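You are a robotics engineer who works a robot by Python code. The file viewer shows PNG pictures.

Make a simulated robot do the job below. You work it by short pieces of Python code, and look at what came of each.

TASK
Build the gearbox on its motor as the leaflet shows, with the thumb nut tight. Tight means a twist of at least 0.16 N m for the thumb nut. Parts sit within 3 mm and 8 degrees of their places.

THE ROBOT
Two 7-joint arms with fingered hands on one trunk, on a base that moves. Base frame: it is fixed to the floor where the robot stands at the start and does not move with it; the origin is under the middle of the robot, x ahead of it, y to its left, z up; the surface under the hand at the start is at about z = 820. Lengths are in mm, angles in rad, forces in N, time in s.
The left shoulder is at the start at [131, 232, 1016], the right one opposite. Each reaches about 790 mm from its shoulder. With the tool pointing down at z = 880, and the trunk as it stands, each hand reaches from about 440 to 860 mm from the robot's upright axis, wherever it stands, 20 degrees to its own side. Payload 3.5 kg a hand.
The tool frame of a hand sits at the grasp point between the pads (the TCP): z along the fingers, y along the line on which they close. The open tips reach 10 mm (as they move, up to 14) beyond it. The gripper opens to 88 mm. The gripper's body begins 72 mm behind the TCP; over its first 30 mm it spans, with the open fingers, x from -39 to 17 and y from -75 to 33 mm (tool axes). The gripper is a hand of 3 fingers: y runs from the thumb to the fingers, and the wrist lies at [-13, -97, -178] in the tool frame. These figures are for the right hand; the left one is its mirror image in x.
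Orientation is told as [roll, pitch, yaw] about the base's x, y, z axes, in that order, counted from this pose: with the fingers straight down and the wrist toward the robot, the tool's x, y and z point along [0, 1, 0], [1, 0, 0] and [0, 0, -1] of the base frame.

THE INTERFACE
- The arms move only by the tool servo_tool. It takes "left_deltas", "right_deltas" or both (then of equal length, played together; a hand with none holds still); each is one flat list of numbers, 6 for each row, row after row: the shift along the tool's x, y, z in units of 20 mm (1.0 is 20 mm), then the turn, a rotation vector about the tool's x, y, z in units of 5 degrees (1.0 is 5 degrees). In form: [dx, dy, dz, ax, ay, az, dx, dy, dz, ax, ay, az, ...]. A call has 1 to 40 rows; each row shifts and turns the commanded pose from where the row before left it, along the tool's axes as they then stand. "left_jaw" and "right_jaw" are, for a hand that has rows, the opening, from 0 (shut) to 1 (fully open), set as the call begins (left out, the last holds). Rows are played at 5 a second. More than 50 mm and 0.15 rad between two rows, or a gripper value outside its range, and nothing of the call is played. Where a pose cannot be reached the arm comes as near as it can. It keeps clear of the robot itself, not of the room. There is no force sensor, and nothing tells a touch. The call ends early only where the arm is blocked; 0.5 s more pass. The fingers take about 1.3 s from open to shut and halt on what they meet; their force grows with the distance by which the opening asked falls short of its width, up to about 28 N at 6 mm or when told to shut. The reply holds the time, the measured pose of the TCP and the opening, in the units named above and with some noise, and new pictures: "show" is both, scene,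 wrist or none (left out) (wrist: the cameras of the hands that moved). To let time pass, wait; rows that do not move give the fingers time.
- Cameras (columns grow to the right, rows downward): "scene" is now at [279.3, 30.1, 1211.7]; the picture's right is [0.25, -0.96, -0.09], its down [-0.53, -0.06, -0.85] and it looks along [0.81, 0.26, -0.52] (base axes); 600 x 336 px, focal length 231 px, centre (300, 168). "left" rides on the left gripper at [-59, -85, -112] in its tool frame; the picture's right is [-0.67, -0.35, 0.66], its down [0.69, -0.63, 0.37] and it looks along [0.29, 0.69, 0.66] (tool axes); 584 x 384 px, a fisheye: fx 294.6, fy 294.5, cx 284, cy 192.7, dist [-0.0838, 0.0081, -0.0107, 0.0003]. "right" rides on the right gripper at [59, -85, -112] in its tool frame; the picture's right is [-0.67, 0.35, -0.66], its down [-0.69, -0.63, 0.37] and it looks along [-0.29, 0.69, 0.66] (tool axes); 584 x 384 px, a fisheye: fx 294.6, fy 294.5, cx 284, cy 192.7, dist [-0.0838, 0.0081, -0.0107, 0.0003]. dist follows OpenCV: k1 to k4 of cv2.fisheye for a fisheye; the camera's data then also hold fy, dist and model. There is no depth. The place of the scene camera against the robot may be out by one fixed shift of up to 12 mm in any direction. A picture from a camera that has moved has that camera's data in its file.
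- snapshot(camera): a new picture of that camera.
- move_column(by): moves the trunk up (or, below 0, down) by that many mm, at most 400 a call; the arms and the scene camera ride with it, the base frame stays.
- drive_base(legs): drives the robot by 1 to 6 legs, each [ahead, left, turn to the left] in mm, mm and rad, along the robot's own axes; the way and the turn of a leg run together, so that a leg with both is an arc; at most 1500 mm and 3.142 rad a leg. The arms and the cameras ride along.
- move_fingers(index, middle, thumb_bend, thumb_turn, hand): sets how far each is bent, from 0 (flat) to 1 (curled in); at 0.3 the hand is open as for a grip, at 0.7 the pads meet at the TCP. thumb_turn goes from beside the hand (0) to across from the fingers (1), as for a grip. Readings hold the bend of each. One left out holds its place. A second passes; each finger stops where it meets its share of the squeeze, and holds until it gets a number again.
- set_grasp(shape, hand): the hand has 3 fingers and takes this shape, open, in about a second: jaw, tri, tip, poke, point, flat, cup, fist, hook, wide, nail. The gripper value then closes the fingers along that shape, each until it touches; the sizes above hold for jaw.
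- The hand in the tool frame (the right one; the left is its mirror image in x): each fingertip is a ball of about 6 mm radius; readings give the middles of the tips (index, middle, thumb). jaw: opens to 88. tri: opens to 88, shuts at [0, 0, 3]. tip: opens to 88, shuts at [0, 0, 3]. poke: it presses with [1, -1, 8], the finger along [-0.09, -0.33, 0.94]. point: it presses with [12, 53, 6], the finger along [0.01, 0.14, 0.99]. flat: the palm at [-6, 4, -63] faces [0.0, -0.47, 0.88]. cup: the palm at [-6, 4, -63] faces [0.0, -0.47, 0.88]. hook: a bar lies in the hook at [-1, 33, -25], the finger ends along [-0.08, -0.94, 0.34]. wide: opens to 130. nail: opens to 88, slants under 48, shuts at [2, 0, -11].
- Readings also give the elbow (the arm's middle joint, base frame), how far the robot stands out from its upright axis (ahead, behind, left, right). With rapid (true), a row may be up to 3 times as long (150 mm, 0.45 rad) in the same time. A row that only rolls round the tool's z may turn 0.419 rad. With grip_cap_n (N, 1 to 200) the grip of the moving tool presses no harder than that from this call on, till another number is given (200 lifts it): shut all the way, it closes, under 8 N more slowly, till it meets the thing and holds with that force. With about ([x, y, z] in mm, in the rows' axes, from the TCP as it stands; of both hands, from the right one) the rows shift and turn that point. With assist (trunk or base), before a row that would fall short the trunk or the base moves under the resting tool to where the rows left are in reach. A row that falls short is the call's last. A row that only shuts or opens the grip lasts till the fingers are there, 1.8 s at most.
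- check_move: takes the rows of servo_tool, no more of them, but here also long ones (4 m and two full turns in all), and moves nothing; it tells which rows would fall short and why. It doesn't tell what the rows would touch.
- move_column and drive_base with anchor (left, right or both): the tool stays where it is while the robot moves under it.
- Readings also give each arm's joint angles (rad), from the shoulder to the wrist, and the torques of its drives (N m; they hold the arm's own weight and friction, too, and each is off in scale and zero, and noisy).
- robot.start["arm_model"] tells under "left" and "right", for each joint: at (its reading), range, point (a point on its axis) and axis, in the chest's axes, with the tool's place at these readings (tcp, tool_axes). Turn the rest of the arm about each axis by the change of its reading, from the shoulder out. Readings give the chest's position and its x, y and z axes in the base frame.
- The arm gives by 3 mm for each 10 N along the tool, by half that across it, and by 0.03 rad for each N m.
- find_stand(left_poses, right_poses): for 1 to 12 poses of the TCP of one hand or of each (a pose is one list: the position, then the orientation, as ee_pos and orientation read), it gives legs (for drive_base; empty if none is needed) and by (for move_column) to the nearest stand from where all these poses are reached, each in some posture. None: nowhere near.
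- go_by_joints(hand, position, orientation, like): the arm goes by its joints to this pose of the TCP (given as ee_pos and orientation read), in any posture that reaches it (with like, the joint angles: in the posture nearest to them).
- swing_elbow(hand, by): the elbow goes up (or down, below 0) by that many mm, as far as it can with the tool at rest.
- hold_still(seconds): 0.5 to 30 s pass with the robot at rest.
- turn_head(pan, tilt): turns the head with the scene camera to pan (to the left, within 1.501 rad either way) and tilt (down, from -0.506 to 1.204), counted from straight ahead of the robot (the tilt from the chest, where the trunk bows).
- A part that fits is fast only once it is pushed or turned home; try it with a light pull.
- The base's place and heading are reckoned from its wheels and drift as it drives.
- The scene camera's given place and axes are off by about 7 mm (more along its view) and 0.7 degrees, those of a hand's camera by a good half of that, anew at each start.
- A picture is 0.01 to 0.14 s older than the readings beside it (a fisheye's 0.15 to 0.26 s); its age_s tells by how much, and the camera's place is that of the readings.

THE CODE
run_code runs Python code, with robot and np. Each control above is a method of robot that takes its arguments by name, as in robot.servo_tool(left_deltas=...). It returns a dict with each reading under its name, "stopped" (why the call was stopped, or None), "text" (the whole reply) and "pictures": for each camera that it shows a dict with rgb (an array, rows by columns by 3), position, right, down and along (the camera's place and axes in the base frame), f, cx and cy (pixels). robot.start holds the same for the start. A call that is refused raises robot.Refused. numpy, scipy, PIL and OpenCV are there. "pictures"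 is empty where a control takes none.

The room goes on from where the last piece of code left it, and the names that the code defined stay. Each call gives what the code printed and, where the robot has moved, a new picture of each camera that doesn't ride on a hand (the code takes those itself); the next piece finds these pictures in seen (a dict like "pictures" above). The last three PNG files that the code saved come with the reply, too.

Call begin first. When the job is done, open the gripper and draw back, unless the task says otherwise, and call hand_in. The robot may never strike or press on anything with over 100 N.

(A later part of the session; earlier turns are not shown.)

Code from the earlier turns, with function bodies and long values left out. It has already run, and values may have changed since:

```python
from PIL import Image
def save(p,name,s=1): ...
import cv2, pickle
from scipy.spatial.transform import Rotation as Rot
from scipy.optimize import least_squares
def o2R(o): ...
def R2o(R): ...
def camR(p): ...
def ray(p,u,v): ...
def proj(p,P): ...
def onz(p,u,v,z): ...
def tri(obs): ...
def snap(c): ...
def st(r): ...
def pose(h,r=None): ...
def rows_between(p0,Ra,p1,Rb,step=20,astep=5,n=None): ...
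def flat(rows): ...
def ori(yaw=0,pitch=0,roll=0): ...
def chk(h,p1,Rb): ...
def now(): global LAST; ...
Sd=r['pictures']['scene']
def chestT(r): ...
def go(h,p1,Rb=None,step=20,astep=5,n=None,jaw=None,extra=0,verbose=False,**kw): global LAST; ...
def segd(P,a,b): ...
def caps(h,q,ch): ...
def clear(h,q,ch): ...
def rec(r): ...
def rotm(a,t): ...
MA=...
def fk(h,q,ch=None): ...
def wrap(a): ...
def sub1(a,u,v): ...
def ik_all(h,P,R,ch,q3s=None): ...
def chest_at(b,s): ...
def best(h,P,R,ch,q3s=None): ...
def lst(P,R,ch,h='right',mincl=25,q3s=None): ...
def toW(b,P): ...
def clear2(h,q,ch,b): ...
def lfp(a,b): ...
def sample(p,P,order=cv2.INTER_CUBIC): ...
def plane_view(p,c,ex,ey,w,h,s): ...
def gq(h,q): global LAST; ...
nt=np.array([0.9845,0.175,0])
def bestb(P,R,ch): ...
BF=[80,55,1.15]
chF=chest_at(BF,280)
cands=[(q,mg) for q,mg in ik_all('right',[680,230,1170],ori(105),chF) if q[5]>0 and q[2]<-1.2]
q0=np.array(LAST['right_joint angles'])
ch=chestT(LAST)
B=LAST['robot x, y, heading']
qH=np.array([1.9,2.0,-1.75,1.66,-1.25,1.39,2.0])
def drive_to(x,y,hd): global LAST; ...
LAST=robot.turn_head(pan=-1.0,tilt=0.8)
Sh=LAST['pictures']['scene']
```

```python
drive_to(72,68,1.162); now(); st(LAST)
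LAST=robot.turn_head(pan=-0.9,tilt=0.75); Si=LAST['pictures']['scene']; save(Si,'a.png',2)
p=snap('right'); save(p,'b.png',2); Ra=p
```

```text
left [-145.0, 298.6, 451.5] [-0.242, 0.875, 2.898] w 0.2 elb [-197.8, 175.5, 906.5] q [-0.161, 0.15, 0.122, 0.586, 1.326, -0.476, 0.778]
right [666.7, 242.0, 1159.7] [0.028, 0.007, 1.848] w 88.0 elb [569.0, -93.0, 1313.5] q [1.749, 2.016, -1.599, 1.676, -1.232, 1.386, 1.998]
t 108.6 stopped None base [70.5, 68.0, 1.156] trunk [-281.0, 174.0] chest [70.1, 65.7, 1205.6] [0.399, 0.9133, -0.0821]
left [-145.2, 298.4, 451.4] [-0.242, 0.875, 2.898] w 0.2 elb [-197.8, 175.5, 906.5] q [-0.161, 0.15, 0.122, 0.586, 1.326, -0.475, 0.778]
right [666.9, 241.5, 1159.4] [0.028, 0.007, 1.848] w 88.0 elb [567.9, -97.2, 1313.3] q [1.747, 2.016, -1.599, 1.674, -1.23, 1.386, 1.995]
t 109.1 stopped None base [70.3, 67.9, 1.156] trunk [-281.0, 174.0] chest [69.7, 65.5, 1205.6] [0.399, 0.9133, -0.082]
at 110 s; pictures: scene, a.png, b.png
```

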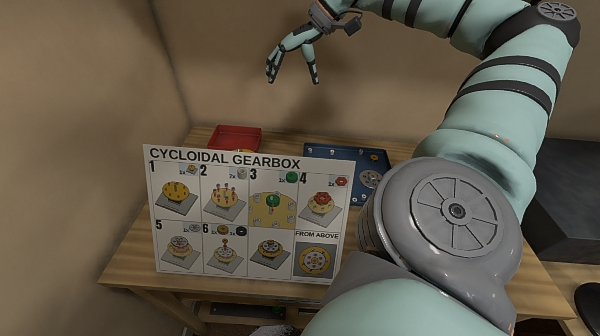

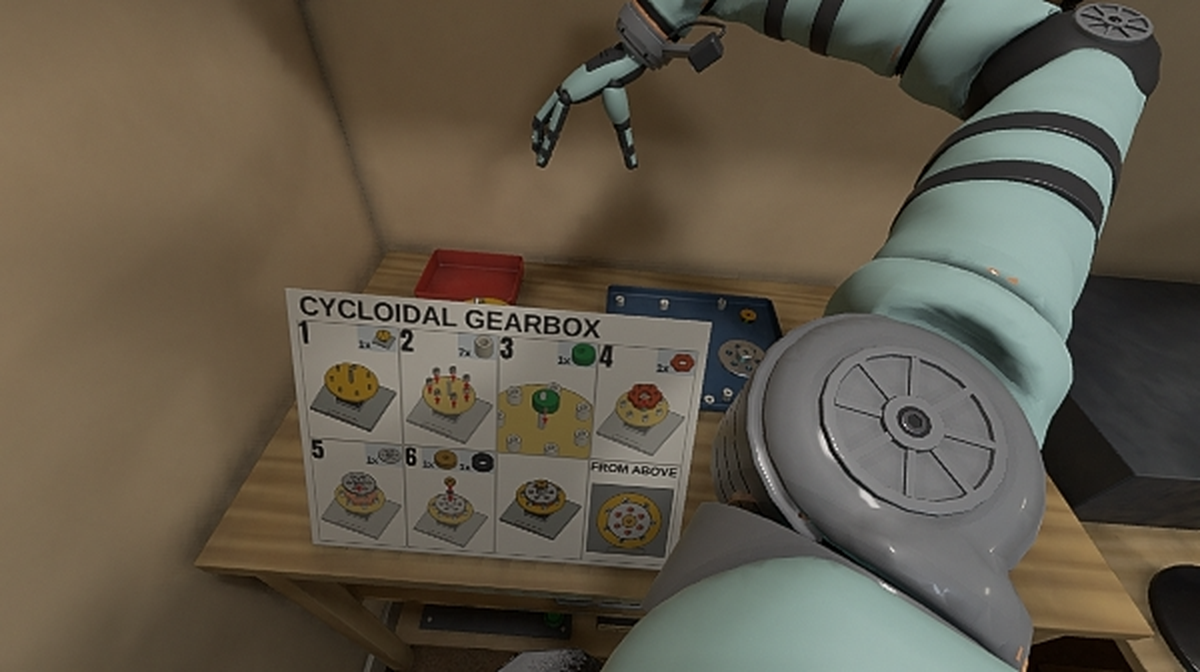

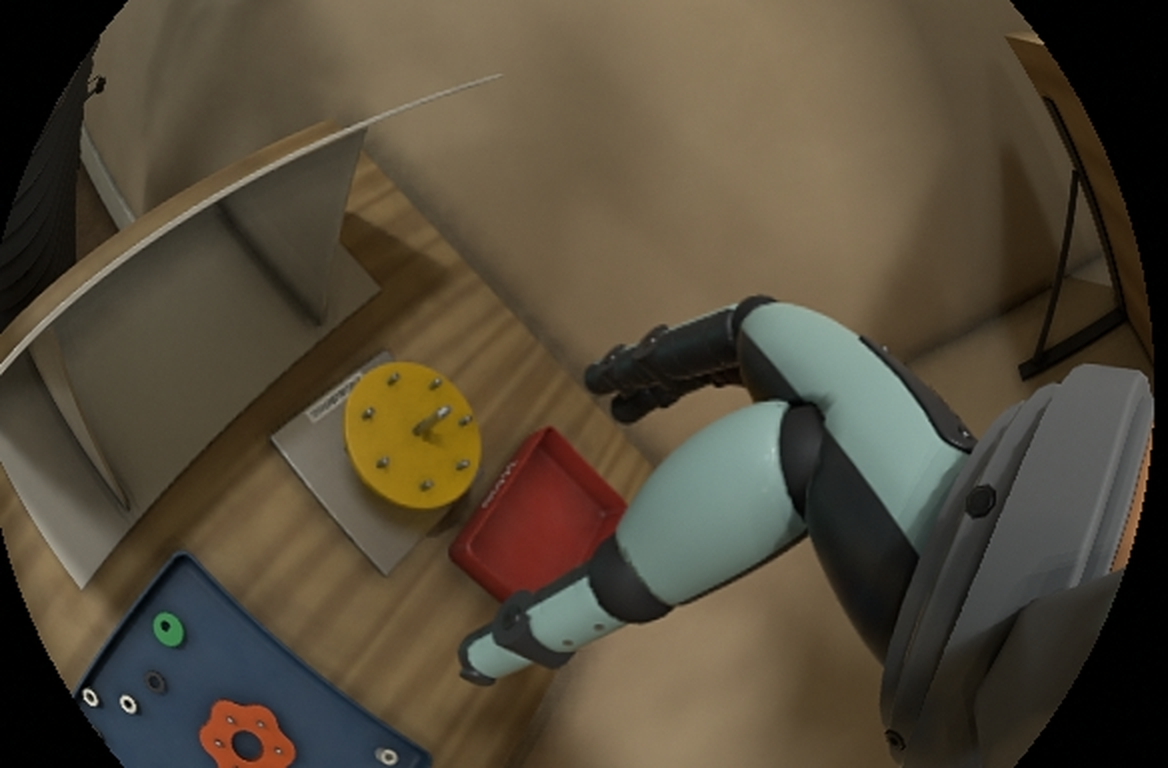

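```python
X,e=tri([(Si,143,144.5),(Ra,250.5,37.5)]); print('TL',X,e)
zt=1086
LF=dict(BL=onz(Si,156.5,272,815),BR=onz(Si,333,284.5,815),TL=onz(Si,143,144.5,zt),TR=onz(Si,355.5,161,zt)); print(LF)
print(onz(Ra,0,184,zt),onz(Ra,100,103,zt),'foot',onz(Ra,41,294,818),onz(Ra,191,144,818))
LFP=np.array([lfp(a,b) for a in np.linspace(0,1,16) for b in np.linspace(0,1,30)])
# gussets
ft=[onz(Ra,64,254,818),onz(Ra,160,161,818)]; gp=[]
for f_,b in zip(ft,(0.88,0.12)):
    gp+= [f_+(lfp(0.75,b)-f_)*t for t in np.linspace(0,1,14)]
LFP=np.vstack([LFP,gp]); print(ft,lfp(0.75,.88))
print('plate',onz(Ra,209,217,882))
def ik_near(h,q,P,R,ch,it=8):
    q=np.array(q,float); m=MA[h]
    for i in range(it):
        tcp,Rt,pts,axs=fk(h,q,ch)
        e=np.r_[P-tcp,200*Rot.from_matrix(R@Rt.T).as_rotvec()]
        if np.linalg.norm(e)<0.2: break
        J=np.vstack([np.cross(axs,tcp-pts).T,200*axs.T])
        q+=J.T@np.linalg.solve(J@J.T+4*np.eye(6),e); q=np.clip(q,m['rg'][:,0],m['rg'][:,1])
    return q,np.linalg.norm(e)
def cl_now():
    c=clear('right',LAST['right_joint angles'],chestT(LAST)); k=min(c,key=c.get); return c[k],k
class Halt(Exception): pass
def mv(P,R=None,step=15,astep=4,jaw=None,mincl=25,chunk=90,quiet=False,**kw):
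    """guarded straight move of the right hand"""
    p0,Ra_=pose('right',LAST); P=np.array(P,float); R=Ra_ if R is None else R
    rv=Rot.from_matrix(Ra_.T@R).as_rotvec(); k=int(max(1,np.ceil(np.linalg.norm(P-p0)/chunk),np.ceil(np.degrees(np.linalg.norm(rv))/25)))
    for i in range(1,k+1):
        Pi=p0+(P-p0)*i/k; Ri=Ra_@Rot.from_rotvec(rv*i/k).as_matrix()
        ch=chestT(LAST); q=np.array(LAST['right_joint angles']); pc,Rc=pose('right',LAST); off=fk('right',q,ch)[0]-pc
        r2=Rot.from_matrix(Rc.T@Ri).as_rotvec()
        for t in (0.25,0.5,0.75,1):
            q,e=ik_near('right',q,pc+(Pi-pc)*t+off,Rc@Rot.from_rotvec(r2*t).as_matrix(),ch)
            c=clear('right',q,ch)
            if min(c.values())<mincl: raise Halt('predicted clearance %s at %s'%(c,Pi))
        rows=rows_between(pc,Rc,Pi,Ri,step,astep)
        if len(rows)<=40:
            t=robot.check_move(right_deltas=flat(rows))['text']
            if not t.startswith('every'): raise Halt(t)
        go('right',Pi,Ri,step=step,astep=astep,jaw=jaw,**kw)
        if LAST['stopped']: raise Halt(LAST['stopped'])
    p,Rr=pose('right',LAST)
    if not quiet: print('at',p,'err',np.round(p-P,1),np.round(np.degrees(Rot.from_matrix(Rr@R.T).as_rotvec()),2),'q',np.round(LAST['right_joint angles'],2),'cl',cl_now(),'s',-LAST['trunk travel left (down, up)'][0])
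mv([690,330,1100],ori(110))
mv([690,350,1020],ori(110))
now(); p=snap('right'); save(p,'b.png',2); Rb=p
```

```text
TL [ 447.582  496.816 1077.046] [array([2. , 2.4]), array([ 3.5, -1.5])]
{'BL': array([299.433, 469.402, 815.   ]), 'BR': array([388.32 ,  57.963, 815.   ]), 'TL': array([ 444.872,  494.77 , 1086.   ]), 'TR': array([ 534.501,   81.207, 1086.   ])}
[ 532.423  122.803 1086.   ] [ 509.753  230.881 1086.   ] foot [576.466  87.959 818.   ] [490.252 495.919 818.   ]
[array([548.729, 165.75 , 818.   ]), array([495.081, 412.976, 818.   ])] [ 487.222  124.959 1018.25 ]
plate [632.083 395.6   882.   ]
at [ 689.8  327.9 1099.9] err [-0.2 -2.1 -0.1] [-0.16 -0.06 -0.11] q [ 1.62  1.71 -1.64  1.43 -1.09  1.2   1.89] cl (147, 'upper') s 281.0
at [ 691.9  352.1 1021.7] err [1.9 2.1 1.7] [-0.24 -0.02 -0.22] q [ 1.45  1.6  -1.65  1.39 -0.96  0.99  1.86] cl (124, 'upper') s 281.0
at 115 s; pictures: scene, b.png
```

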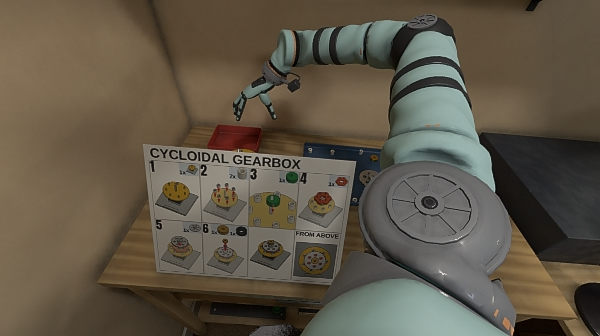

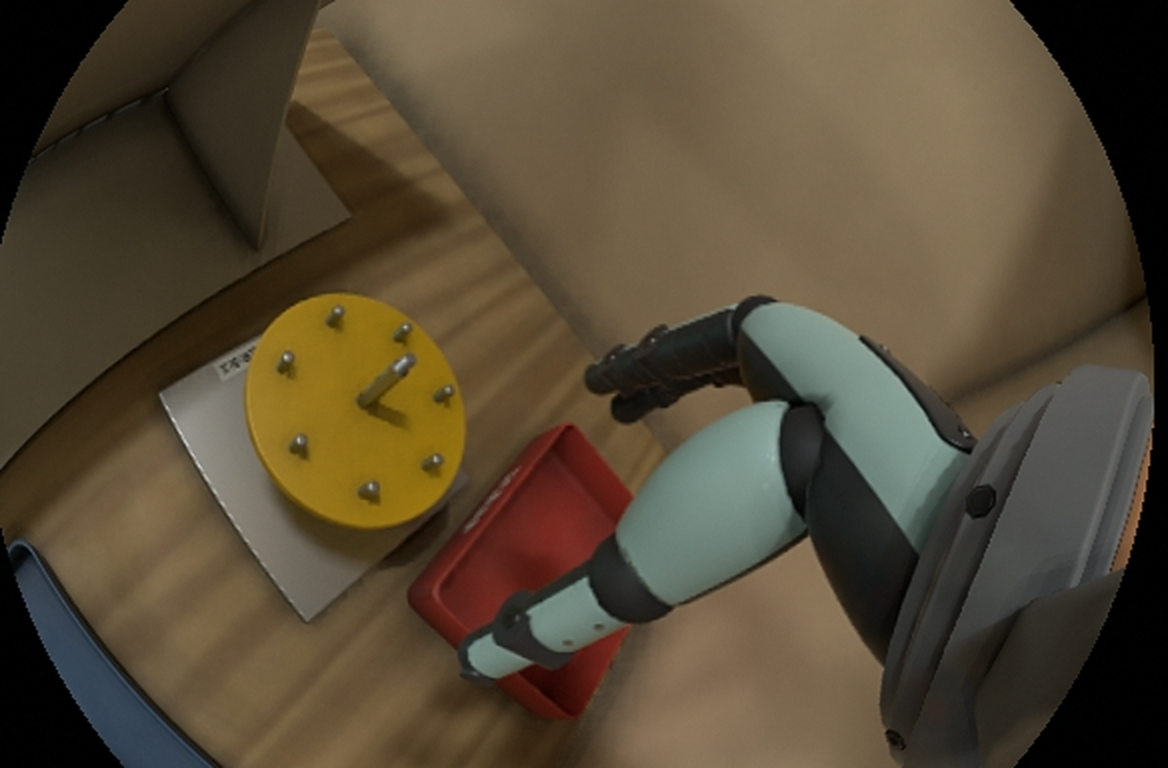

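```python
def rd(): return np.r_[LAST['right_ee_pos'],np.degrees(LAST['right_orientation'])]
def step_tool(d,n=1,**kw):
    global LAST
    p,R=pose('right',LAST); LAST=robot.servo_tool(right_deltas=flat([list(R.T@np.array(d,float)/20/n)+[0,0,0]]*n),**kw)
now(); print(rd(),LAST['t'])
for d in ([0,0,0],[1,0,0],[1,0,0],[-1,0,0],[-1,0,0],[0,0.5,0],[0,0.5,0],[0,-1,0],[0,0,-10],[0,0,10]):
    step_tool(d); a=rd(); t=LAST['t']; now(); b=rd(); now(); print(d,t,a[:3],b[:3],rd(),LAST['chest position'])
```

```text
[ 690.     350.8   1021.5      0.       0.229  110.294] 115.6
[0, 0, 0] 115.8 [ 690.1  350.7 1021.5] [ 690.1  350.8 1021.6] [ 690.1    350.7   1021.5      0.       0.229  110.294] [70.2, 65.2, 1205.0]
[1, 0, 0] 117.3 [ 693.   351.2 1020.4] [ 693.   351.3 1020.4] [ 693.1    351.3   1020.4      0.       0.229  110.294] [70.2, 65.2, 1205.0]
[1, 0, 0] 118.9 [ 694.   351.2 1021.7] [ 694.1  351.2 1021.6] [ 694.1    351.2   1021.6      0.       0.229  110.294] [70.2, 65.2, 1205.0]
[-1, 0, 0] 120.2 [ 693.6  351.4 1021.4] [ 693.6  351.3 1021.5] [ 693.6    351.3   1021.4      0.       0.229  110.294] [70.2, 65.2, 1205.0]
[-1, 0, 0] 121.5 [ 691.6  352.1 1021.3] [ 691.5  352.1 1021.3] [ 691.4    352.2   1021.2      0.       0.229  110.294] [70.2, 65.2, 1205.0]
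[0, 0.5, 0] 122.8 [ 691.5  352.1 1021.3] [ 691.5  352.1 1021.3] [ 691.5    352.1   1021.3      0.       0.229  110.294] [70.2, 65.2, 1205.0]
[0, 0.5, 0] 124.1 [ 691.5  352.2 1021.3] [ 691.5  352.1 1021.3] [ 691.5    352.1   1021.3      0.       0.229  110.294] [70.2, 65.2, 1205.0]
[0, -1, 0] 125.4 [ 691.5  352.1 1021.3] [ 691.5  352.1 1021.3] [ 691.5    352.2   1021.3      0.       0.229  110.294] [70.2, 65.2, 1205.0]
[0, 0, -10] 127.0 [ 691.5  352.4 1010.8] [ 691.4  352.2 1011. ] [ 691.5    352.2   1011.       0.       0.229  110.294] [70.2, 65.2, 1205.0]
[0, 0, 10] 128.5 [ 689.9  351.5 1022.3] [ 690.2  351.7 1022.2] [ 690.2    351.7   1022.1      0.       0.229  110.294] [71.3, 65.6, 1206.4]
at 130 s; pictures: scene
```

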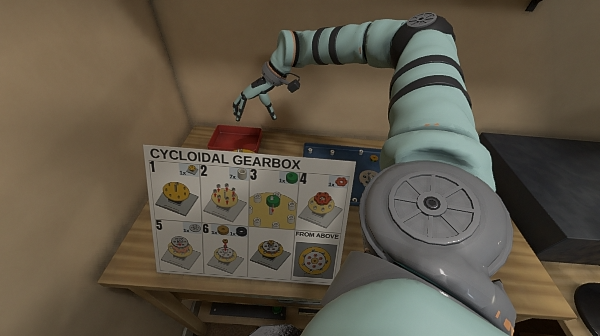

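```python
def avg(n=4,cam='right'):
    ps=[snap(cam) for i in range(n)]; p=dict(ps[-1]); p['rgb']=np.mean([x['rgb'].astype(np.float32) for x in ps],0).astype(np.float32); return p
def top(p,c,w,s): return plane_view(p,c,[0,-1,0],[-1,0,0],w,w,s)
ref=avg(3); C0=onz(ref,183,200,882); print(C0)
def gray(a): return a.astype(np.float32)@np.array([0.5,0.4,-0.6],np.float32)
T0=gray(top(ref,C0,130,3))
def shift(p):
    q=dict(ref); q['rgb']=p['rgb']; T=gray(top(q,C0,130,3)); W=np.eye(2,3,dtype=np.float32)
    cc,W=cv2.findTransformECC(T0,T,W,cv2.MOTION_TRANSLATION,(3,100,1e-6),None,5)
    return np.array([W[1,2],W[0,2]])/3
cum=np.zeros(3); r0=rd()[:3]
for d in ([0,0,0],[1,0,0],[1,0,0],[-1,0,0],[-1,0,0],[0,0.5,0],[0,0.5,0],[0,-0.5,0],[0,-0.5,0],[0.25,0,0],[0.25,0,0],[0.25,0,0],[0.25,0,0],[-1,0,0],[5,0,0],[-5,0,0],[0,5,0],[0,-5,0]):
    step_tool(d); cum+=d; now(); p=avg(2); print(cum,'img',np.round(shift(p),2),'read',np.round(rd()[:3]-r0,1),'campos',np.round(p['position']-ref['position'],1))
```

```text
[627.517 398.075 882.   ]
[0. 0. 0.] img [-0.04  0.05] read [-0.1  0.   0.1] campos [0.  0.1 0.1]
[1. 0. 0.] img [ 0.76 -0.7 ] read [ 1.5 -0.1 -0.8] campos [ 0.7 -0.5 -0.1]
[2. 0. 0.] img [ 2.14 -0.13] read [ 1.9  0.2 -0.8] campos [3.2 2.5 0.9]
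[1. 0. 0.] img [ 1.61 -0.09] read [ 1.4  0.3 -1. ] campos [2.7 2.6 0.7]
[0. 0. 0.] img [ 0.14 -0.32] read [ 0.6 -0.9 -0.7] campos [0.3 1.1 0.4]
[0.  0.5 0. ] img [ 0.47 -0.04] read [ 0.9 -0.5 -1. ] campos [0.7 1.5 0.2]
[0. 1. 0.] img [ 0.53 -0.07] read [ 0.9 -0.5 -1. ] campos [0.7 1.5 0.2]
[0.  0.5 0. ] img [ 0.51 -0.01] read [ 0.9 -0.5 -1. ] campos [0.7 1.5 0.2]
[0. 0. 0.] img [ 0.53 -0.03] read [ 0.9 -0.5 -1. ] campos [0.7 1.5 0.2]
[0.25 0.   0.  ] img [ 1.15 -0.12] read [ 1.5 -0.4  0.6] campos [1.8 0.7 1.9]
[0.5 0.  0. ] img [ 1.15 -0.13] read [ 1.5 -0.5  0.5] campos [1.8 0.7 1.9]
[0.75 0.   0.  ] img [ 1.88 -0.85] read [ 1.6 -1.1 -0.9] campos [ 2.4 -1.1  1.1]
[1. 0. 0.] img [ 2.29 -0.52] read [ 2.  -0.7 -1.1] campos [ 2.8 -0.7  0.9]
[0. 0. 0.] img [ 1.78 -0.48] read [ 1.4 -0.6 -1.3] campos [2.2 1.  1. ]
[5. 0. 0.] img [ 6.79 -0.21] read [ 7.1 -0.2 -0.7] campos [7.6 1.  1.1]
[0. 0. 0.] img [ 0.97 -0.57] read [ 0.9 -0.4 -0.9] campos [1.8 1.3 0. ]
[0. 5. 0.] img [0.86 5.67] read [ 1.7  5.4 -1. ] campos [1.9 6.8 1.5]
[0. 0. 0.] img [1.15 1.06] read [1.3 0.6 1.2] campos [2.4 1.4 1.4]
at 147 s; pictures: scene
```

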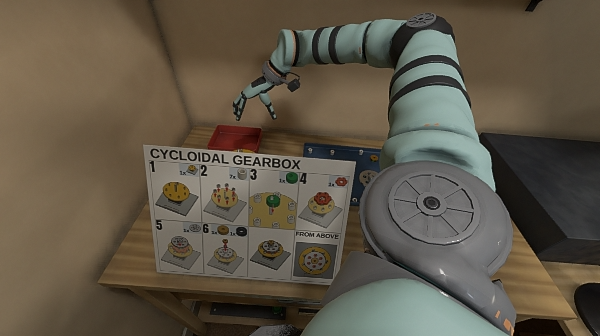

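```python
def view(n=3):
    now(); p=avg(n); p['tcp'],p['Rt']=pose('right',LAST); p['tips']=np.array(LAST['right_fingertips']); p['w']=LAST['right_gripper_width']; p['q']=np.array(LAST['right_joint angles']); return p
def rotw(yaw,ax=0,ay=0):  # tilt about the tool's own x and y
    return ori(yaw)@Rot.from_rotvec(np.radians([ax,ay,0])).as_matrix()
PC=np.array([628,398,882.])
CV=[]
for off,yaw,ax,ay in [((-45,-10,130),110,0,0),((-40,0,85),110,0,0),((-10,-35,85),120,0,0),((-50,35,90),120,0,0),((-40,0,90),140,0,0),((-20,-30,120),140,0,0),((-50,20,120),125,15,0),((-50,-10,100),125,-12,0),((-60,0,100),115,0,-15),((-20,0,110),115,0,12),((-60,10,160),100,0,0),((-40,0,90),95,0,0)]:
    R=rotw(yaw,ax,ay); Y=ori(yaw); P=PC+Y@np.array([off[0],off[1],-off[2]])
    try: mv(P,R,mincl=40)
    except Halt as e: print('skip',e); continue
    CV.append(view())
def mosaic(ims,cols):
    ims=[np.clip(np.asarray(i),0,255).astype(np.uint8) for i in ims]
    while len(ims)%cols: ims.append(ims[0]*0)
    return Image.fromarray(np.vstack([np.hstack(ims[i:i+cols]) for i in range(0,len(ims),cols)]))
mosaic([p['rgb'][:,:400] for p in CV],4).save('a.png')
```

```text
at [ 674.3  402.9 1011.4] err [ 0.6 -1.1 -0.6] [ 0.03  0.07 -0.22] q [ 1.48  1.46 -1.68  1.31 -0.96  0.94  1.93] cl (112, 'upper') s 281.0
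at [666.  410.7 966.8] err [ 0.4 -1.  -0.2] [ 0.03  0.07 -0.22] q [ 1.39  1.39 -1.66  1.29 -0.92  0.83  1.93] cl (96, 'upper') s 281.0
at [655.1 373.1 968. ] err [0.9 0.4 1. ] [ 0.44 -0.07  0.43] q [ 1.34  1.48 -1.62  1.38 -0.9   0.94  1.68] cl (102, 'upper') s 281.0
at [652.  453.5 970.5] err [-1.8  0.2 -1.5] [-0.49  0.05 -0.08] q [ 1.4   1.21 -1.62  1.05 -0.94  1.05  1.7 ] cl (83, 'upper') s 281.0
at [654.9 428.2 973.7] err [ 1.2 -0.4  1.7] [0.43 0.24 0.2 ] q [ 1.38  1.17 -1.6   0.89 -0.97  1.42  1.18] cl (76, 'upper') s 281.0
at [ 664.4  394.  1000.8] err [ 0.6 -0.  -1.2] [-0.   -0.45  0.03] q [ 1.42  1.31 -1.6   1.04 -0.99  1.42  1.21] cl (93, 'upper') s 281.0
at [ 654.9  444.3 1001.6] err [-2.6  1.2 -0.4] [ 0.31 -0.06 -0.15] q [ 1.61  1.15 -1.8   1.01 -1.16  1.27  1.73] cl (110, 'upper') s 281.0
at [676.2 418.  981.2] err [ 1.5 -0.5 -0.8] [0.21 0.35 0.23] q [ 1.25  1.31 -1.48  0.99 -0.71  1.21  1.28] cl (70, 'upper') s 281.0
at [682.5 424.2 983.9] err [0.1 0.8 1.9] [-0.41 -0.2  -0.12] q [ 1.46  1.44 -1.71  1.4  -1.07  0.64  1.97] cl (107, 'upper') s 281.0
at [645.1 408.4 992.1] err [-1.   1.9  0.1] [-0.28 -0.22  0.34] q [ 1.42  1.33 -1.66  1.12 -0.87  1.21  1.74] cl (93, 'upper') s 281.0
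at [ 687.1  415.9 1041.4] err [ 1.7 -2.4 -0.6] [ 0.12  0.31 -0.02] q [ 1.58  1.46 -1.72  1.3  -1.05  0.9   2.19] cl (122, 'upper') s 281.0
at [667.7 399.5 971.5] err [-0.1 -2.  -0.5] [-0.22 -0.08  0.23] q [ 1.48  1.48 -1.77  1.46 -1.09  0.62  2.42] cl (96, 'cam') s 281.0
at 174 s; pictures: scene, a.png
```

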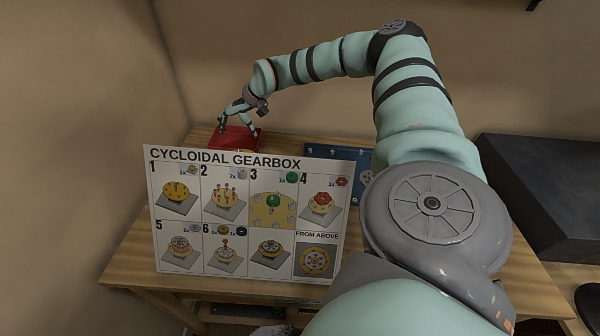

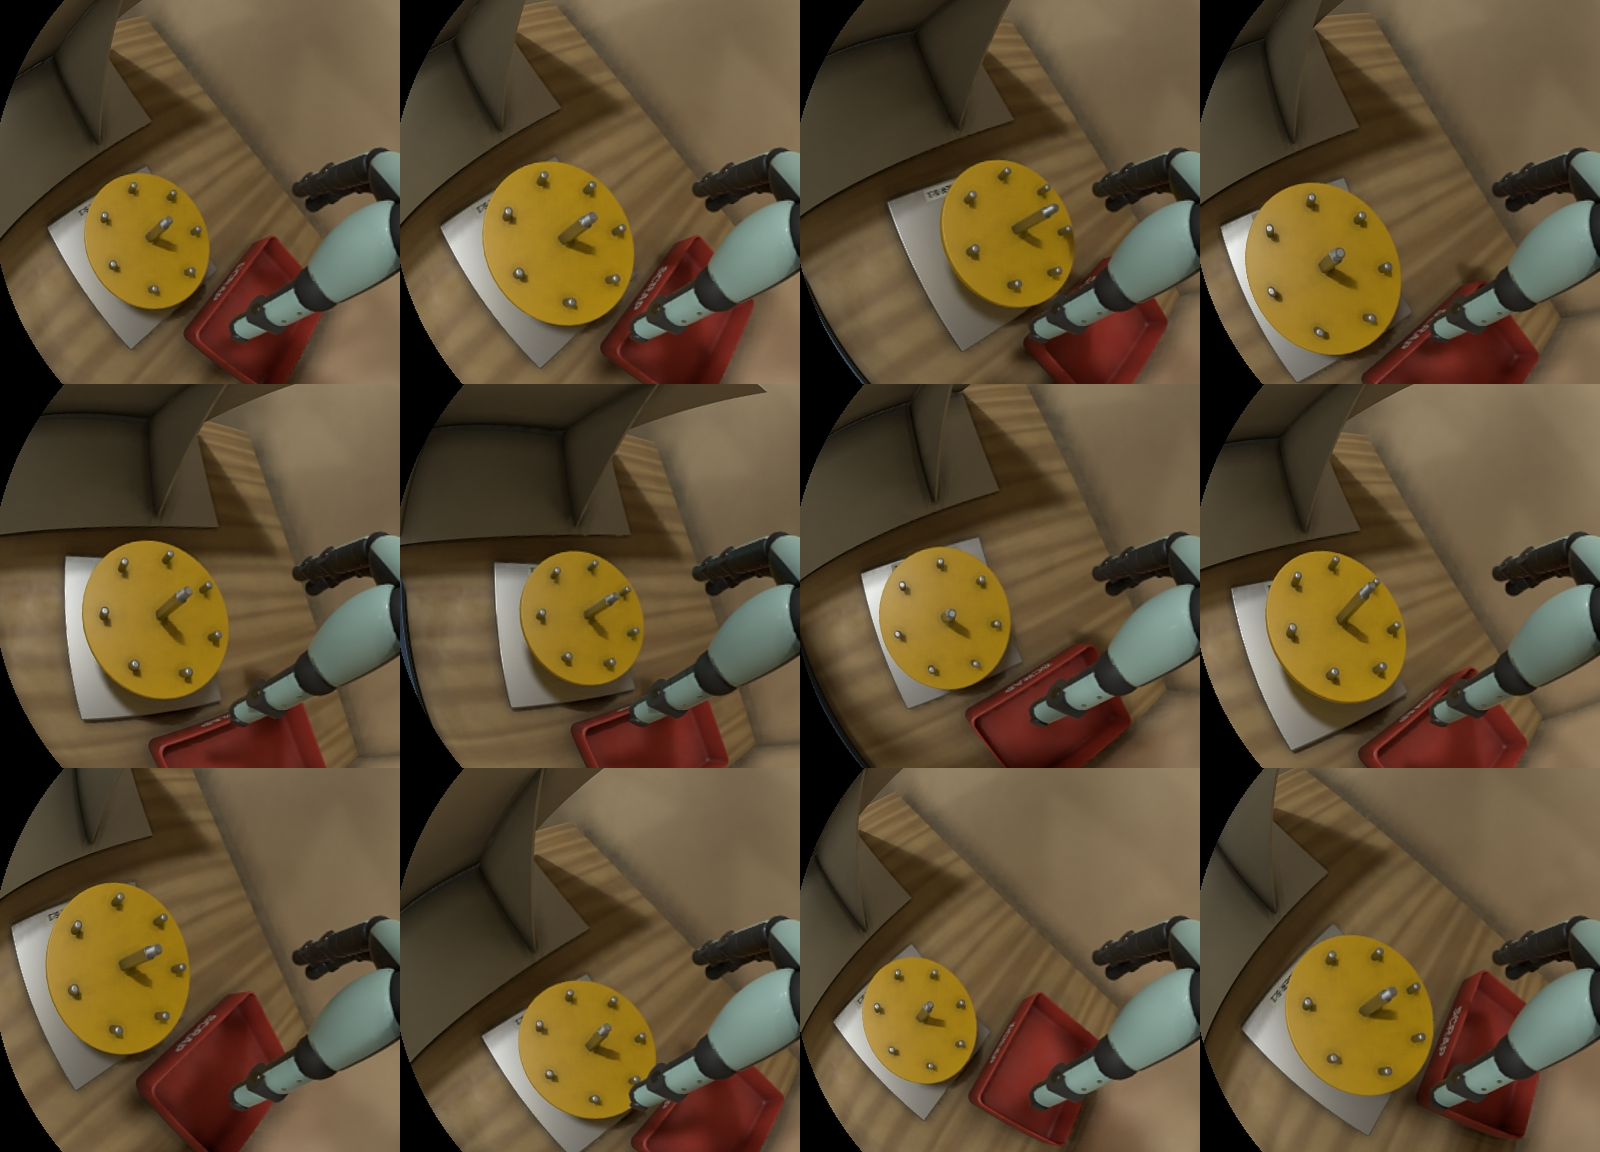

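```python
from scipy import ndimage as ndi
def bil(img,uv):
    uv=np.asarray(uv,np.float32); sh=uv.shape[:-1]; u=uv.reshape(-1,2)
    out=np.stack([ndi.map_coordinates(img[...,c],[u[:,1],u[:,0]],order=1,mode='nearest') for c in range(3)],-1)
    return out.reshape(*sh,3)
def adj(p,x):
    """camera moved by x[:3] (base frame) and turned by x[3:] (deg, base frame)"""
    q=dict(p); R=Rot.from_rotvec(np.radians(x[3:6])).as_matrix()@camR(p) if len(x)>3 else camR(p)
    q['position']=np.array(p['position'])+x[:3]; q['right'],q['down'],q['along']=R.T; return q
def mount(p,x):
    R=camR(p); q=dict(p); q['position']=np.array(p['position'])+R@x[:3]
    q['right'],q['down'],q['along']=(R@Rot.from_rotvec(np.radians(x[3:6])).as_matrix()).T; return q
def rays(p,uv):
    uv=np.asarray(uv,float); x=(uv[...,0]-p['cx'])/p['f']; y=(uv[...,1]-p['cy'])/p.get('fy',p['f'])
    if p.get('model')=='fisheye':
        k=p['dist']; td=np.hypot(x,y); t=td.copy()
        for i in range(6):
            t2=t*t; t=t-(t*(1+k[0]*t2+k[1]*t2**2+k[2]*t2**3+k[3]*t2**4)-td)/(1+3*k[0]*t2+5*k[1]*t2**2+7*k[2]*t2**3+9*k[3]*t2**4)
        s=np.sin(t)/np.maximum(td,1e-9); d=np.stack([s*x,s*y,np.cos(t)],-1)
    else:
        d=np.stack([x,y,np.ones_like(x)],-1); d/=np.linalg.norm(d,axis=-1,keepdims=True)
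    return d
def hit(p,dc,z):
    d=dc@camR(p).T; o=np.array(p['position']); return o+d*((z-o[2])/d[...,2])[...,None]
def isyellow(c):
    return (c[...,2]<0.33*c[...,1])&(c[...,0]>1.08*c[...,1])&(c[...,0]<1.5*c[...,1])&(c[...,1]>45)
def plate_edges(p,C,Rp=58,th=4,W=10,n=180):
    a=np.linspace(0,2*np.pi,n,endpoint=False); E=np.stack([np.cos(a),np.sin(a),0*a],1)
    near=(np.array(p['position'])-(C+Rp*E))[:,:2]; near=(near*E[:,:2]).sum(1)>0
    P=C+Rp*E-np.outer(near,[0,0,th]); uv=proj(p,P); tg=proj(p,P+0.5*np.cross([0,0,1],E))-uv
    nn=np.stack([tg[:,1],-tg[:,0]],1); nn/=np.linalg.norm(nn,axis=1,keepdims=True); nn*=np.sign(((proj(p,P+E)-uv)*nn).sum(1))[:,None]
    s=np.arange(-W-4,W+4.01,0.25); prof=bil(p['rgb'],uv[:,None]+s[None,:,None]*nn[:,None]); out=[]
    for i in range(n):
        if not(8<uv[i,0]<575 and 8<uv[i,1]<375) or np.hypot(uv[i,0]-284,uv[i,1]-192)>272: continue
        y=isyellow(prof[i]); idx=np.where(y[:-1]&~y[1:])[0]
        idx=[j for j in idx if 14<=j<len(s)-14 and y[j-12:j].all() and not y[j+1:j+13].any()]
        if len(idx)!=1: continue
        j=idx[0]; ci=prof[i,j-10:j-6].mean(0); co=prof[i,j+8:j+13].mean(0)
        if co[1]>co[0]*1.02 or co.max()<40 or co[0]>1.9*co[1]: continue   # hand or red things outside
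        w=np.array([0.5,0.5,-1.]); f=prof[i,j-10:j+11]@w; fi,fo=ci@w,co@w
        if fi-fo<25: continue
        f=(f-fo)/(fi-fo); k=np.where((f[:-1]>=0.5)&(f[1:]<0.5))[0]
        if len(k)!=1: continue
        k=k[0]; t=s[j-10+k]+0.25*(f[k]-0.5)/(f[k]-f[k+1]); out.append(uv[i]+t*nn[i])
    return np.array(out)
def plate_res(p,dc,C,Rp,th):
    A=hit(p,dc,C[2]); B_=hit(p,dc,C[2]-th)
    return np.minimum(np.linalg.norm(A[:,:2]-C[:2],axis=1),np.linalg.norm(B_[:,:2]-C[:2],axis=1))-Rp
for p in CV: p['pe']=plate_edges(p,PC); p['pd']=rays(p,p['pe'])
print([len(p['pe']) for p in CV])
def ba(x,V):
    r=[]
    for i,p in enumerate(V):
        d=x[11+6*i:17+6*i]; q=adj(mount(p,x[:6]),d)
        r.append(plate_res(q,p['pd'],x[6:9],x[9],x[10])/0.4); r.append(d/np.array([.8,.8,.8,.17,.17,.17]))
    r.append(x[:6]/np.array([2.5,2.5,2.5,.3,.3,.3]))
    return np.concatenate(r)
x0=np.r_[np.zeros(6),PC,58,4,np.zeros(6*len(CV))]
sol=least_squares(ba,x0,args=(CV,),loss='soft_l1',f_scale=2.0); x=sol.x
cov=np.linalg.inv(sol.jac.T@sol.jac); print(x[:11],'\n',np.sqrt(np.diag(cov))[:11]); print(x[11:].reshape(-1,6))
print([np.round(np.std(plate_res(adj(mount(p,x[:6]),x[11+6*i:17+6*i]),p['pd'],x[6:9],x[9],x[10])),2) for i,p in enumerate(CV)])
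print('cam in tool',np.array([(p['position']-p['tcp'])@p['Rt'] for p in CV]).mean(0),np.array([(p['position']-p['tcp'])@p['Rt'] for p in CV]).std(0))
```

```text
[106, 117, 128, 100, 107, 114, 109, 108, 105, 100, 109, 107]
[ -1.838  -4.063   3.508  -0.605   0.272  -0.415 629.509 386.358 909.307  53.071   3.312] 
 [1.67  1.514 2.179 0.272 0.183 0.25  1.38  1.263 2.987 0.858 0.566]
[[-1.366  1.186 -2.418  0.062  0.006  0.057]
 [ 0.334  0.032  0.548  0.066 -0.048 -0.019]
 [ 1.086  3.644  1.021  0.291  0.011 -0.098]
 [ 1.065 -4.5    2.552 -0.105 -0.118 -0.014]
 [ 0.224 -1.161  0.723  0.017  0.022  0.025]
 [-0.592  1.914 -1.55   0.015 -0.185 -0.013]
 [ 1.013 -3.22  -0.967 -0.329 -0.182 -0.012]
 [-1.182 -0.282  0.865 -0.007  0.291  0.079]
 [-0.479 -0.638  0.972  0.011  0.078  0.029]
 [ 0.762  0.204 -0.587 -0.134 -0.256 -0.04 ]
 [-1.939 -0.036 -5.553 -0.031  0.142  0.061]
 [ 0.368  1.1    0.389  0.212 -0.085 -0.009]]
[np.float64(0.15), np.float64(0.12), np.float64(0.87), np.float64(0.11), np.float64(0.76), np.float64(2.15), np.float64(0.12), np.float64(1.4), np.float64(0.84), np.float64(1.09), np.float64(0.16), np.float64(0.07)]
cam in tool [  59.395  -85.427 -111.194] [0.633 0.814 0.763]
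at 174 s; pictures: none, as the robot has not moved
```

```python
def runba(x,V):
    sol=least_squares(ba,x,args=(V,),loss='soft_l1',f_scale=2.0); x=sol.x
    cov=np.linalg.inv(sol.jac.T@sol.jac); print(x[:11],'\n',np.sqrt(np.diag(cov))[:11])
    print([float(np.round(np.std(plate_res(adj(mount(p,x[:6]),x[11+6*i:17+6*i]),p['pd'],x[6:9],x[9],x[10])),2)) for i,p in enumerate(V)],[len(p['pe']) for p in V])
    return x
for W in (6,3):
    for i,p in enumerate(CV):
        q=adj(mount(p,x[:6]),x[11+6*i:17+6*i]); p['pe']=plate_edges(q,x[6:9],x[9],x[10],W=W); p['pd']=rays(p,p['pe'])
    x=runba(x,CV)
print(x[11:].reshape(-1,6))
def draw(p,curves,box,s=4,pts=None):
    u0,v0,u1,v1=box; im=cv2.resize(np.clip(p['rgb'][v0:v1,u0:u1],0,255).astype(np.uint8),None,fx=s,fy=s,interpolation=cv2.INTER_CUBIC)
    for k,c in enumerate(curves):
        uv=(proj(p,c)-[u0,v0]+0.5)*s-0.5
        for u,v in uv.reshape(-1,2): cv2.circle(im,(int(round(u)),int(round(v))),0 if s<7 else 1,[(255,0,0),(0,255,255),(255,0,255),(0,255,0)][k%4],-1)
    if pts is not None:
        for u,v in (np.array(pts)-[u0,v0]+0.5)*s-0.5: cv2.circle(im,(int(round(u)),int(round(v))),1,(0,0,255),-1)
    return im
def circ(C,r,n=60): a=np.linspace(0,2*np.pi,n,endpoint=False); return np.array(C)+r*np.stack([np.cos(a),np.sin(a),0*a],1)
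ims=[]
for i in (1,5):
    q=adj(mount(CV[i],x[:6]),x[11+6*i:17+6*i]); ims.append(draw(q,[circ(x[6:9],x[9],200)],(70,140,260,330),4,CV[i]['pe']))
mosaic(ims,2).save('a.png')
```

```text
[ -4.203  -3.488  -3.359  -0.481   0.343  -0.329 627.643 385.677 898.192  57.205   3.306] 
 [1.614 1.375 1.893 0.242 0.171 0.222 1.17  1.183 2.39  0.579 0.555]
[0.16, 0.13, 0.9, 0.15, 0.1, 0.16, 0.13, 0.19, 0.13, 0.97, 0.17, 0.08] [105, 119, 130, 104, 106, 113, 105, 106, 121, 97, 108, 144]
[ -4.561  -3.235  -5.072  -0.421   0.365  -0.34  627.392 385.533 895.926  58.117   3.315] 
 [1.618 1.365 1.954 0.236 0.169 0.219 1.147 1.203 2.309 0.533 0.558]
[0.16, 0.13, 0.29, 0.13, 0.11, 0.17, 0.13, 0.19, 0.13, 0.37, 0.17, 0.08] [105, 119, 131, 103, 107, 113, 105, 103, 120, 92, 107, 144]
[[-0.756  0.416 -0.144  0.067 -0.006  0.043]
 [ 0.135  0.318 -0.612 -0.02  -0.068 -0.01 ]
 [ 0.368  0.985  0.104  0.051 -0.007 -0.045]
 [ 0.286 -1.335  1.574 -0.036 -0.044  0.   ]
 [-0.149 -0.231 -0.282  0.031 -0.04   0.017]
 [ 0.273  0.6   -1.207  0.004 -0.076 -0.048]
 [ 0.188 -0.712  0.568 -0.064 -0.028 -0.001]
 [ 0.268 -0.648  0.495 -0.087  0.167  0.008]
 [-0.583 -0.152  0.262  0.005  0.052  0.036]
 [ 0.407 -0.25   0.222 -0.035 -0.193 -0.02 ]
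 [-0.876  0.058 -0.619  0.045  0.048  0.041]
 [ 0.262  0.82  -0.179  0.097 -0.054 -0.007]]
at 174 s; pictures: a.png
```

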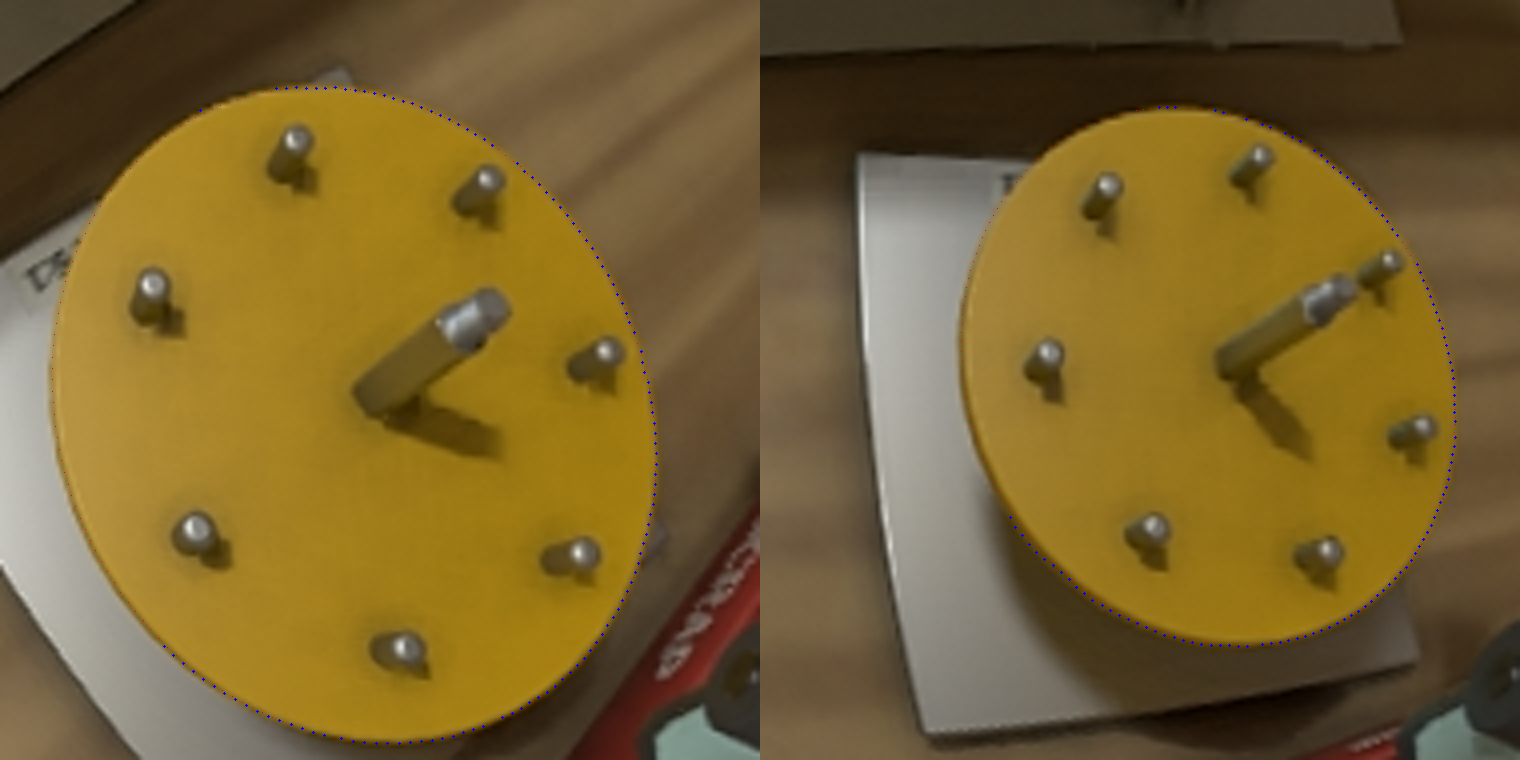

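```python
def plate_edges(p,C,Rp=58,th=3.3,W=4,n=200):
    a=np.linspace(0,2*np.pi,n,endpoint=False); E=np.stack([np.cos(a),np.sin(a),0*a],1)
    near=(np.array(p['position'])-(C+Rp*E))[:,:2]; near=(near*E[:,:2]).sum(1)>0
    P=C+Rp*E-np.outer(near,[0,0,th]); uv=proj(p,P); tg=proj(p,P+0.5*np.cross([0,0,1],E))-uv
    nn=np.stack([tg[:,1],-tg[:,0]],1); nn/=np.linalg.norm(nn,axis=1,keepdims=True); nn*=np.sign(((proj(p,P+E)-uv)*nn).sum(1))[:,None]
    s=np.arange(-W-4,W+4.01,0.25); prof=bil(p['rgb'],uv[:,None]+s[None,:,None]*nn[:,None]); out=[]
    for i in range(n):
        if not(8<uv[i,0]<575 and 8<uv[i,1]<375) or np.hypot(uv[i,0]-284,uv[i,1]-192)>272: continue
        c=prof[i]; sat=(c[:,1]-c[:,2])/(c[:,1]+8); g=np.gradient(ndi.gaussian_filter1d(sat,2))
        j=14+np.argmin(g[14:-14]); ci=c[j-10:j-6].mean(0); co=c[j+8:j+13].mean(0); c2=c[max(j-16,0):j-11].mean(0)
        if not all(k[2]<0.47*k[1] and 1.08*k[1]<k[0]<1.5*k[1] and k[1]>40 for k in (ci,c2)): continue
        if co[1]>co[0]*1.02 or co.max()<32 or co[0]>1.9*co[1] or co[2]/co[1]-ci[2]/ci[1]<0.17: continue
        w=np.array([0.5,0.5,-1.3]); f=c[j-10:j+11]@w; fi,fo=ci@w,co@w
        if fi-fo<22: continue
        f=(f-fo)/(fi-fo); k=np.where((f[:-1]>=0.5)&(f[1:]<0.5))[0]
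        if len(k)!=1: continue
        k=k[0]; t=s[j-10+k]+0.25*(f[k]-0.5)/(f[k]-f[k+1]); out.append(uv[i]+t*nn[i])
    return np.array(out)
def vq(i): return adj(mount(CV[i],x[:6]),x[11+6*i:17+6*i])
# pin tips in view 1 and 5 by hand -> 3D
a1=[(297,138),(489,178),(607,351),(584,553),(408,648),(197,527),(153,283)]; a5=[(1109,184),(1262,156),(1391,260),(1425,427),(1331,549),(1154,526),(1050,352)]
pt=[]
for a,b in zip(a1,a5):
    X,e=tri([(vq(1),70+(a[0]+.5)/4-.5,140+(a[1]+.5)/4-.5),(vq(5),70+(b[0]-760+.5)/4-.5,140+(b[1]+.5)/4-.5)]); d=X-x[6:9]; pt.append(X)
    print(d,np.hypot(*d[:2]),np.degrees(np.arctan2(d[1],d[0]))%(360/7),np.abs(e).max())
print('shaft tip',tri([(vq(1),70+494/4,140+306/4),(vq(5),70+(1343-760)/4,140+288/4)])[0]-x[6:9])
```

```text
[-11.729 -42.083  83.042] 43.68679822934285 48.71182346755134 37.7
[ -4.845 -29.72   97.425] 30.111894044994717 3.59765155180979 18.2
[ 10.331 -17.028  93.807] 19.916428399032686 44.10273094093991 0.7
[ 29.088 -16.236  82.793] 33.31200371148312 22.259953499775516 17.3
[ 36.659 -27.471  63.376] 45.809442434986416 14.582378765663904 31.9
[ 18.166 -27.553  -6.567] 33.00253201684656 46.25488860689249 24.2
[-138.574  104.935 -488.804] 173.82243738569096 40.00796395004605 3.6
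shaft tip [-0.466  0.633 51.322]
at 174 s; pictures: none, as the robot has not moved
```

```python
for i,A,o in ((1,a1,0),(5,a5,760)):
    for a in A:
        d=onz(vq(i),70+(a[0]-o+.5)/4-.5,140+(a[1]+.5)/4-.5,x[8]+12)-x[6:9]; print(i,np.round(np.hypot(*d[:2]),1),np.round(np.degrees(np.arctan2(d[1],d[0])),1),end=' | ')
    print()
```

```text
1 43.8 172.6 | 1 43.5 122.2 | 1 42.7 71.0 | 1 42.6 19.1 | 1 42.4 -32.8 | 1 42.6 -85.4 | 1 43.4 -136.8 | 
5 43.1 -136.5 | 5 43.2 172.4 | 5 43.1 122.0 | 5 43.1 70.5 | 5 42.4 19.8 | 5 42.2 -33.3 | 5 42.5 -85.0 |
at 174 s; pictures: none, as the robot has not moved
```

```python
def pinpos(C,rp,ph,hz): a=np.radians(ph+np.arange(7)*360/7); return np.array(C)+np.stack([rp*np.cos(a),rp*np.sin(a),0*a+hz],1)
def spot(p,uv,rad=3.5,minb=75):
    u,v=uv
    for it in range(3):
        g=np.arange(-rad,rad+.01,0.25); U,V=np.meshgrid(u+g,v+g); c=bil(p['rgb'],np.stack([U,V],-1)); b=c[...,2]*((U-u)**2+(V-v)**2<=rad**2)
        if b.max()<minb: return None
        w=np.clip((b-0.6*b.max())/(0.2*b.max()),0,1); u,v=(U*w).sum()/w.sum(),(V*w).sum()/w.sum()
    return np.array([u,v])
for i,p in enumerate(CV):
    q=vq(i); p['pe']=plate_edges(q,x[6:9],x[9],x[10]); p['pd']=rays(p,p['pe']); p['sp']=[]
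    for k,uv in enumerate(proj(q,pinpos(x[6:9],43,-84.5,12))):
        s=spot(p,uv)
        if s is not None and np.linalg.norm(s-uv)<3: p['sp'].append((k,s))
print([len(p['sp']) for p in CV],[len(p['pe']) for p in CV])
NG=14
def ba2(x,V):
    r=[]; pp=pinpos(x[6:9],x[11],x[12],x[13])
    for i,p in enumerate(V):
        d=x[NG+6*i:NG+6+6*i]; q=adj(mount(p,x[:6]),d)
        r.append(plate_res(q,p['pd'],x[6:9],x[9],x[10])/0.35); r.append(d/np.array([.8,.8,.8,.17,.17,.17]))
        if p['sp']: r.append(((proj(q,pp[[k for k,s in p['sp']]])-np.array([s for k,s in p['sp']]))/0.3).ravel())
    r.append(x[:6]/np.array([3,3,3,.35,.35,.35]))
    return np.concatenate(r)
sol=least_squares(ba2,np.r_[x[:11],43,-84.5,12,x[11:]],args=(CV,),loss='soft_l1',f_scale=2.0); X2=sol.x
print(X2[:NG],'\n',np.sqrt(np.diag(np.linalg.inv(sol.jac.T@sol.jac)))[:NG]); print(X2[NG:].reshape(-1,6))
def vq(i): return adj(mount(CV[i],X2[:6]),X2[NG+6*i:NG+6+6*i])
pp=pinpos(X2[6:9],*X2[11:14])
print([float(np.round(np.std(np.array([proj(vq(i),pp[k])-s for k,s in p['sp']])),2)) for i,p in enumerate(CV)])
print([float(np.round(np.std(plate_res(vq(i),p['pd'],X2[6:9],X2[9],X2[10])),2)) for i,p in enumerate(CV)])
```

```text
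[7, 7, 7, 7, 7, 7, 7, 7, 7, 7, 7, 7] [162, 174, 176, 140, 133, 154, 136, 141, 177, 138, 147, 193]
[  1.309  -2.     18.625   0.396  -0.263   0.055 629.884 388.489 925.654  46.134   2.023  33.817 -83.99    8.951] 
 [2.044 1.635 3.509 0.223 0.152 0.21  1.761 1.366 4.223 1.507 0.329 1.106 0.318 0.312]
[[ -1.816   2.118  -7.025   0.091   0.127   0.015]
 [  0.411  -0.059   2.109   0.025   0.118  -0.014]
 [  2.069   8.602   2.599   0.413  -0.125   0.039]
 [  2.967  -9.483   3.422  -0.046   0.21   -0.029]
 [  0.093  -2.22    1.277   0.27   -0.058   0.025]
 [ -1.35    4.781  -5.51    0.537  -0.327  -0.095]
 [  4.287  -6.354  -3.975  -0.64    0.104   0.097]
 [ -5.06    0.417   0.298   0.126  -0.041  -0.026]
 [ -1.33   -1.336   0.936   0.085   0.191   0.032]
 [  2.282   0.142  -2.429  -0.153  -0.268   0.014]
 [ -2.696  -0.732 -13.917  -0.242   0.506   0.027]
 [  0.184   2.068   2.342  -0.181   0.098  -0.02 ]]
[0.17, 0.23, 0.24, 0.35, 0.37, 0.22, 0.22, 0.24, 0.21, 0.24, 0.23, 0.31]
[0.23, 0.21, 0.62, 0.22, 0.25, 0.3, 0.22, 0.37, 0.21, 0.84, 0.23, 0.13]
at 174 s; pictures: none, as the robot has not moved
```

```python
def plate_px(p,dc,C,Rp,th):
    return plate_res(p,dc,C,Rp,th)/Rp*58*200/np.linalg.norm(np.array(p['position'])-C)*Rp/58*1.3
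def ba2(x,V):
    r=[]; pp=pinpos(x[6:9],x[11],x[12],x[13])
    for i,p in enumerate(V):
        d=x[NG+6*i:NG+6+6*i]; q=adj(mount(p,x[:6]),d)
        r.append(plate_px(q,p['pd'],x[6:9],x[9],x[10])/0.6); r.append(d/np.array([.7,.7,.7,.15,.15,.15]))
        if p['sp']: r.append(((proj(q,pp[[k for k,s in p['sp']]])-np.array([s for k,s in p['sp']]))/0.35).ravel())
    r.append(x[:6]/np.array([3,3,3,.35,.35,.35]))
    return np.concatenate(r)
X2=np.r_[x[:11],43,-84.5,12,x[11:]]
for it in range(3):
    for i,p in enumerate(CV):
        d=rays(p,p['pe']); e=plate_px(vq(i),d,X2[6:9],X2[9],X2[10]); p['pd']=d[np.abs(e)<0.8]
    sol=least_squares(ba2,X2,args=(CV,)); X2=sol.x
print(X2[:NG],'\n',np.sqrt(np.diag(np.linalg.inv(sol.jac.T@sol.jac)))[:NG]); print(X2[NG:].reshape(-1,6))
pp=pinpos(X2[6:9],*X2[11:14])
print([float(np.round(np.std(np.array([proj(vq(i),pp[k])-s for k,s in p['sp']])),2)) for i,p in enumerate(CV)])
print([float(np.round(np.std(plate_res(vq(i),p['pd'],X2[6:9],X2[9],X2[10])),2)) for i,p in enumerate(CV)])
# side views of the shaft
ims=[]
for i in (1,2,4,7,8,11):
    q=vq(i); d=np.array(q['position'])-X2[6:9]; d[2]=0; d/=np.linalg.norm(d); e=np.cross([0,0,1],d)
    im=np.clip(plane_view(q,X2[6:9]+[0,0,28],e,[0,0,-1],22,70,11),0,255).astype(np.uint8).copy()
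    for z in range(0,61,10): y=int((63-z)*11); im[y,:15]=255
    cv2.putText(im,'%.0f'%np.degrees(np.arctan2(d[1],d[0])),(100,20),0,0.6,(255,255,255)); ims.append(im)
mosaic(ims,6).save('a.png')
```

```text
[ -1.908  -2.294  -6.454   0.362  -0.396   0.091 623.979 385.687 893.501  59.974   0.228  43.774 -84.004  12.16 ] 
 [1.239 1.066 1.474 0.186 0.128 0.176 0.919 0.948 1.79  0.413 0.454 0.301 0.265 0.184]
[[-0.148  0.203  0.113  0.041  0.078 -0.007]
 [ 0.106  0.071 -0.806 -0.096  0.098  0.004]
 [ 0.068 -0.043  0.029  0.095 -0.081  0.064]
 [ 0.213 -0.653  1.219 -0.048  0.195  0.005]
 [-0.634  0.006 -0.714  0.212 -0.073  0.014]
 [ 0.118  0.357 -1.112  0.233 -0.198 -0.091]
 [ 0.772  0.464  0.897 -0.034  0.091  0.083]
 [-0.733 -0.565 -0.522  0.034 -0.056 -0.032]
 [-0.54  -0.139 -0.199  0.059  0.175  0.019]
 [ 0.808 -0.539  0.405 -0.036 -0.091  0.029]
 [ 0.196  0.174 -0.046 -0.046  0.132 -0.017]
 [-0.225  0.664  0.737 -0.243  0.111 -0.   ]]
[0.16, 0.22, 0.25, 0.36, 0.35, 0.25, 0.25, 0.27, 0.19, 0.26, 0.25, 0.37]
[0.27, 0.23, 0.29, 0.29, 0.24, 0.23, 0.24, 0.2, 0.21, 0.26, 0.28, 0.2]
at 174 s; pictures: a.png
```

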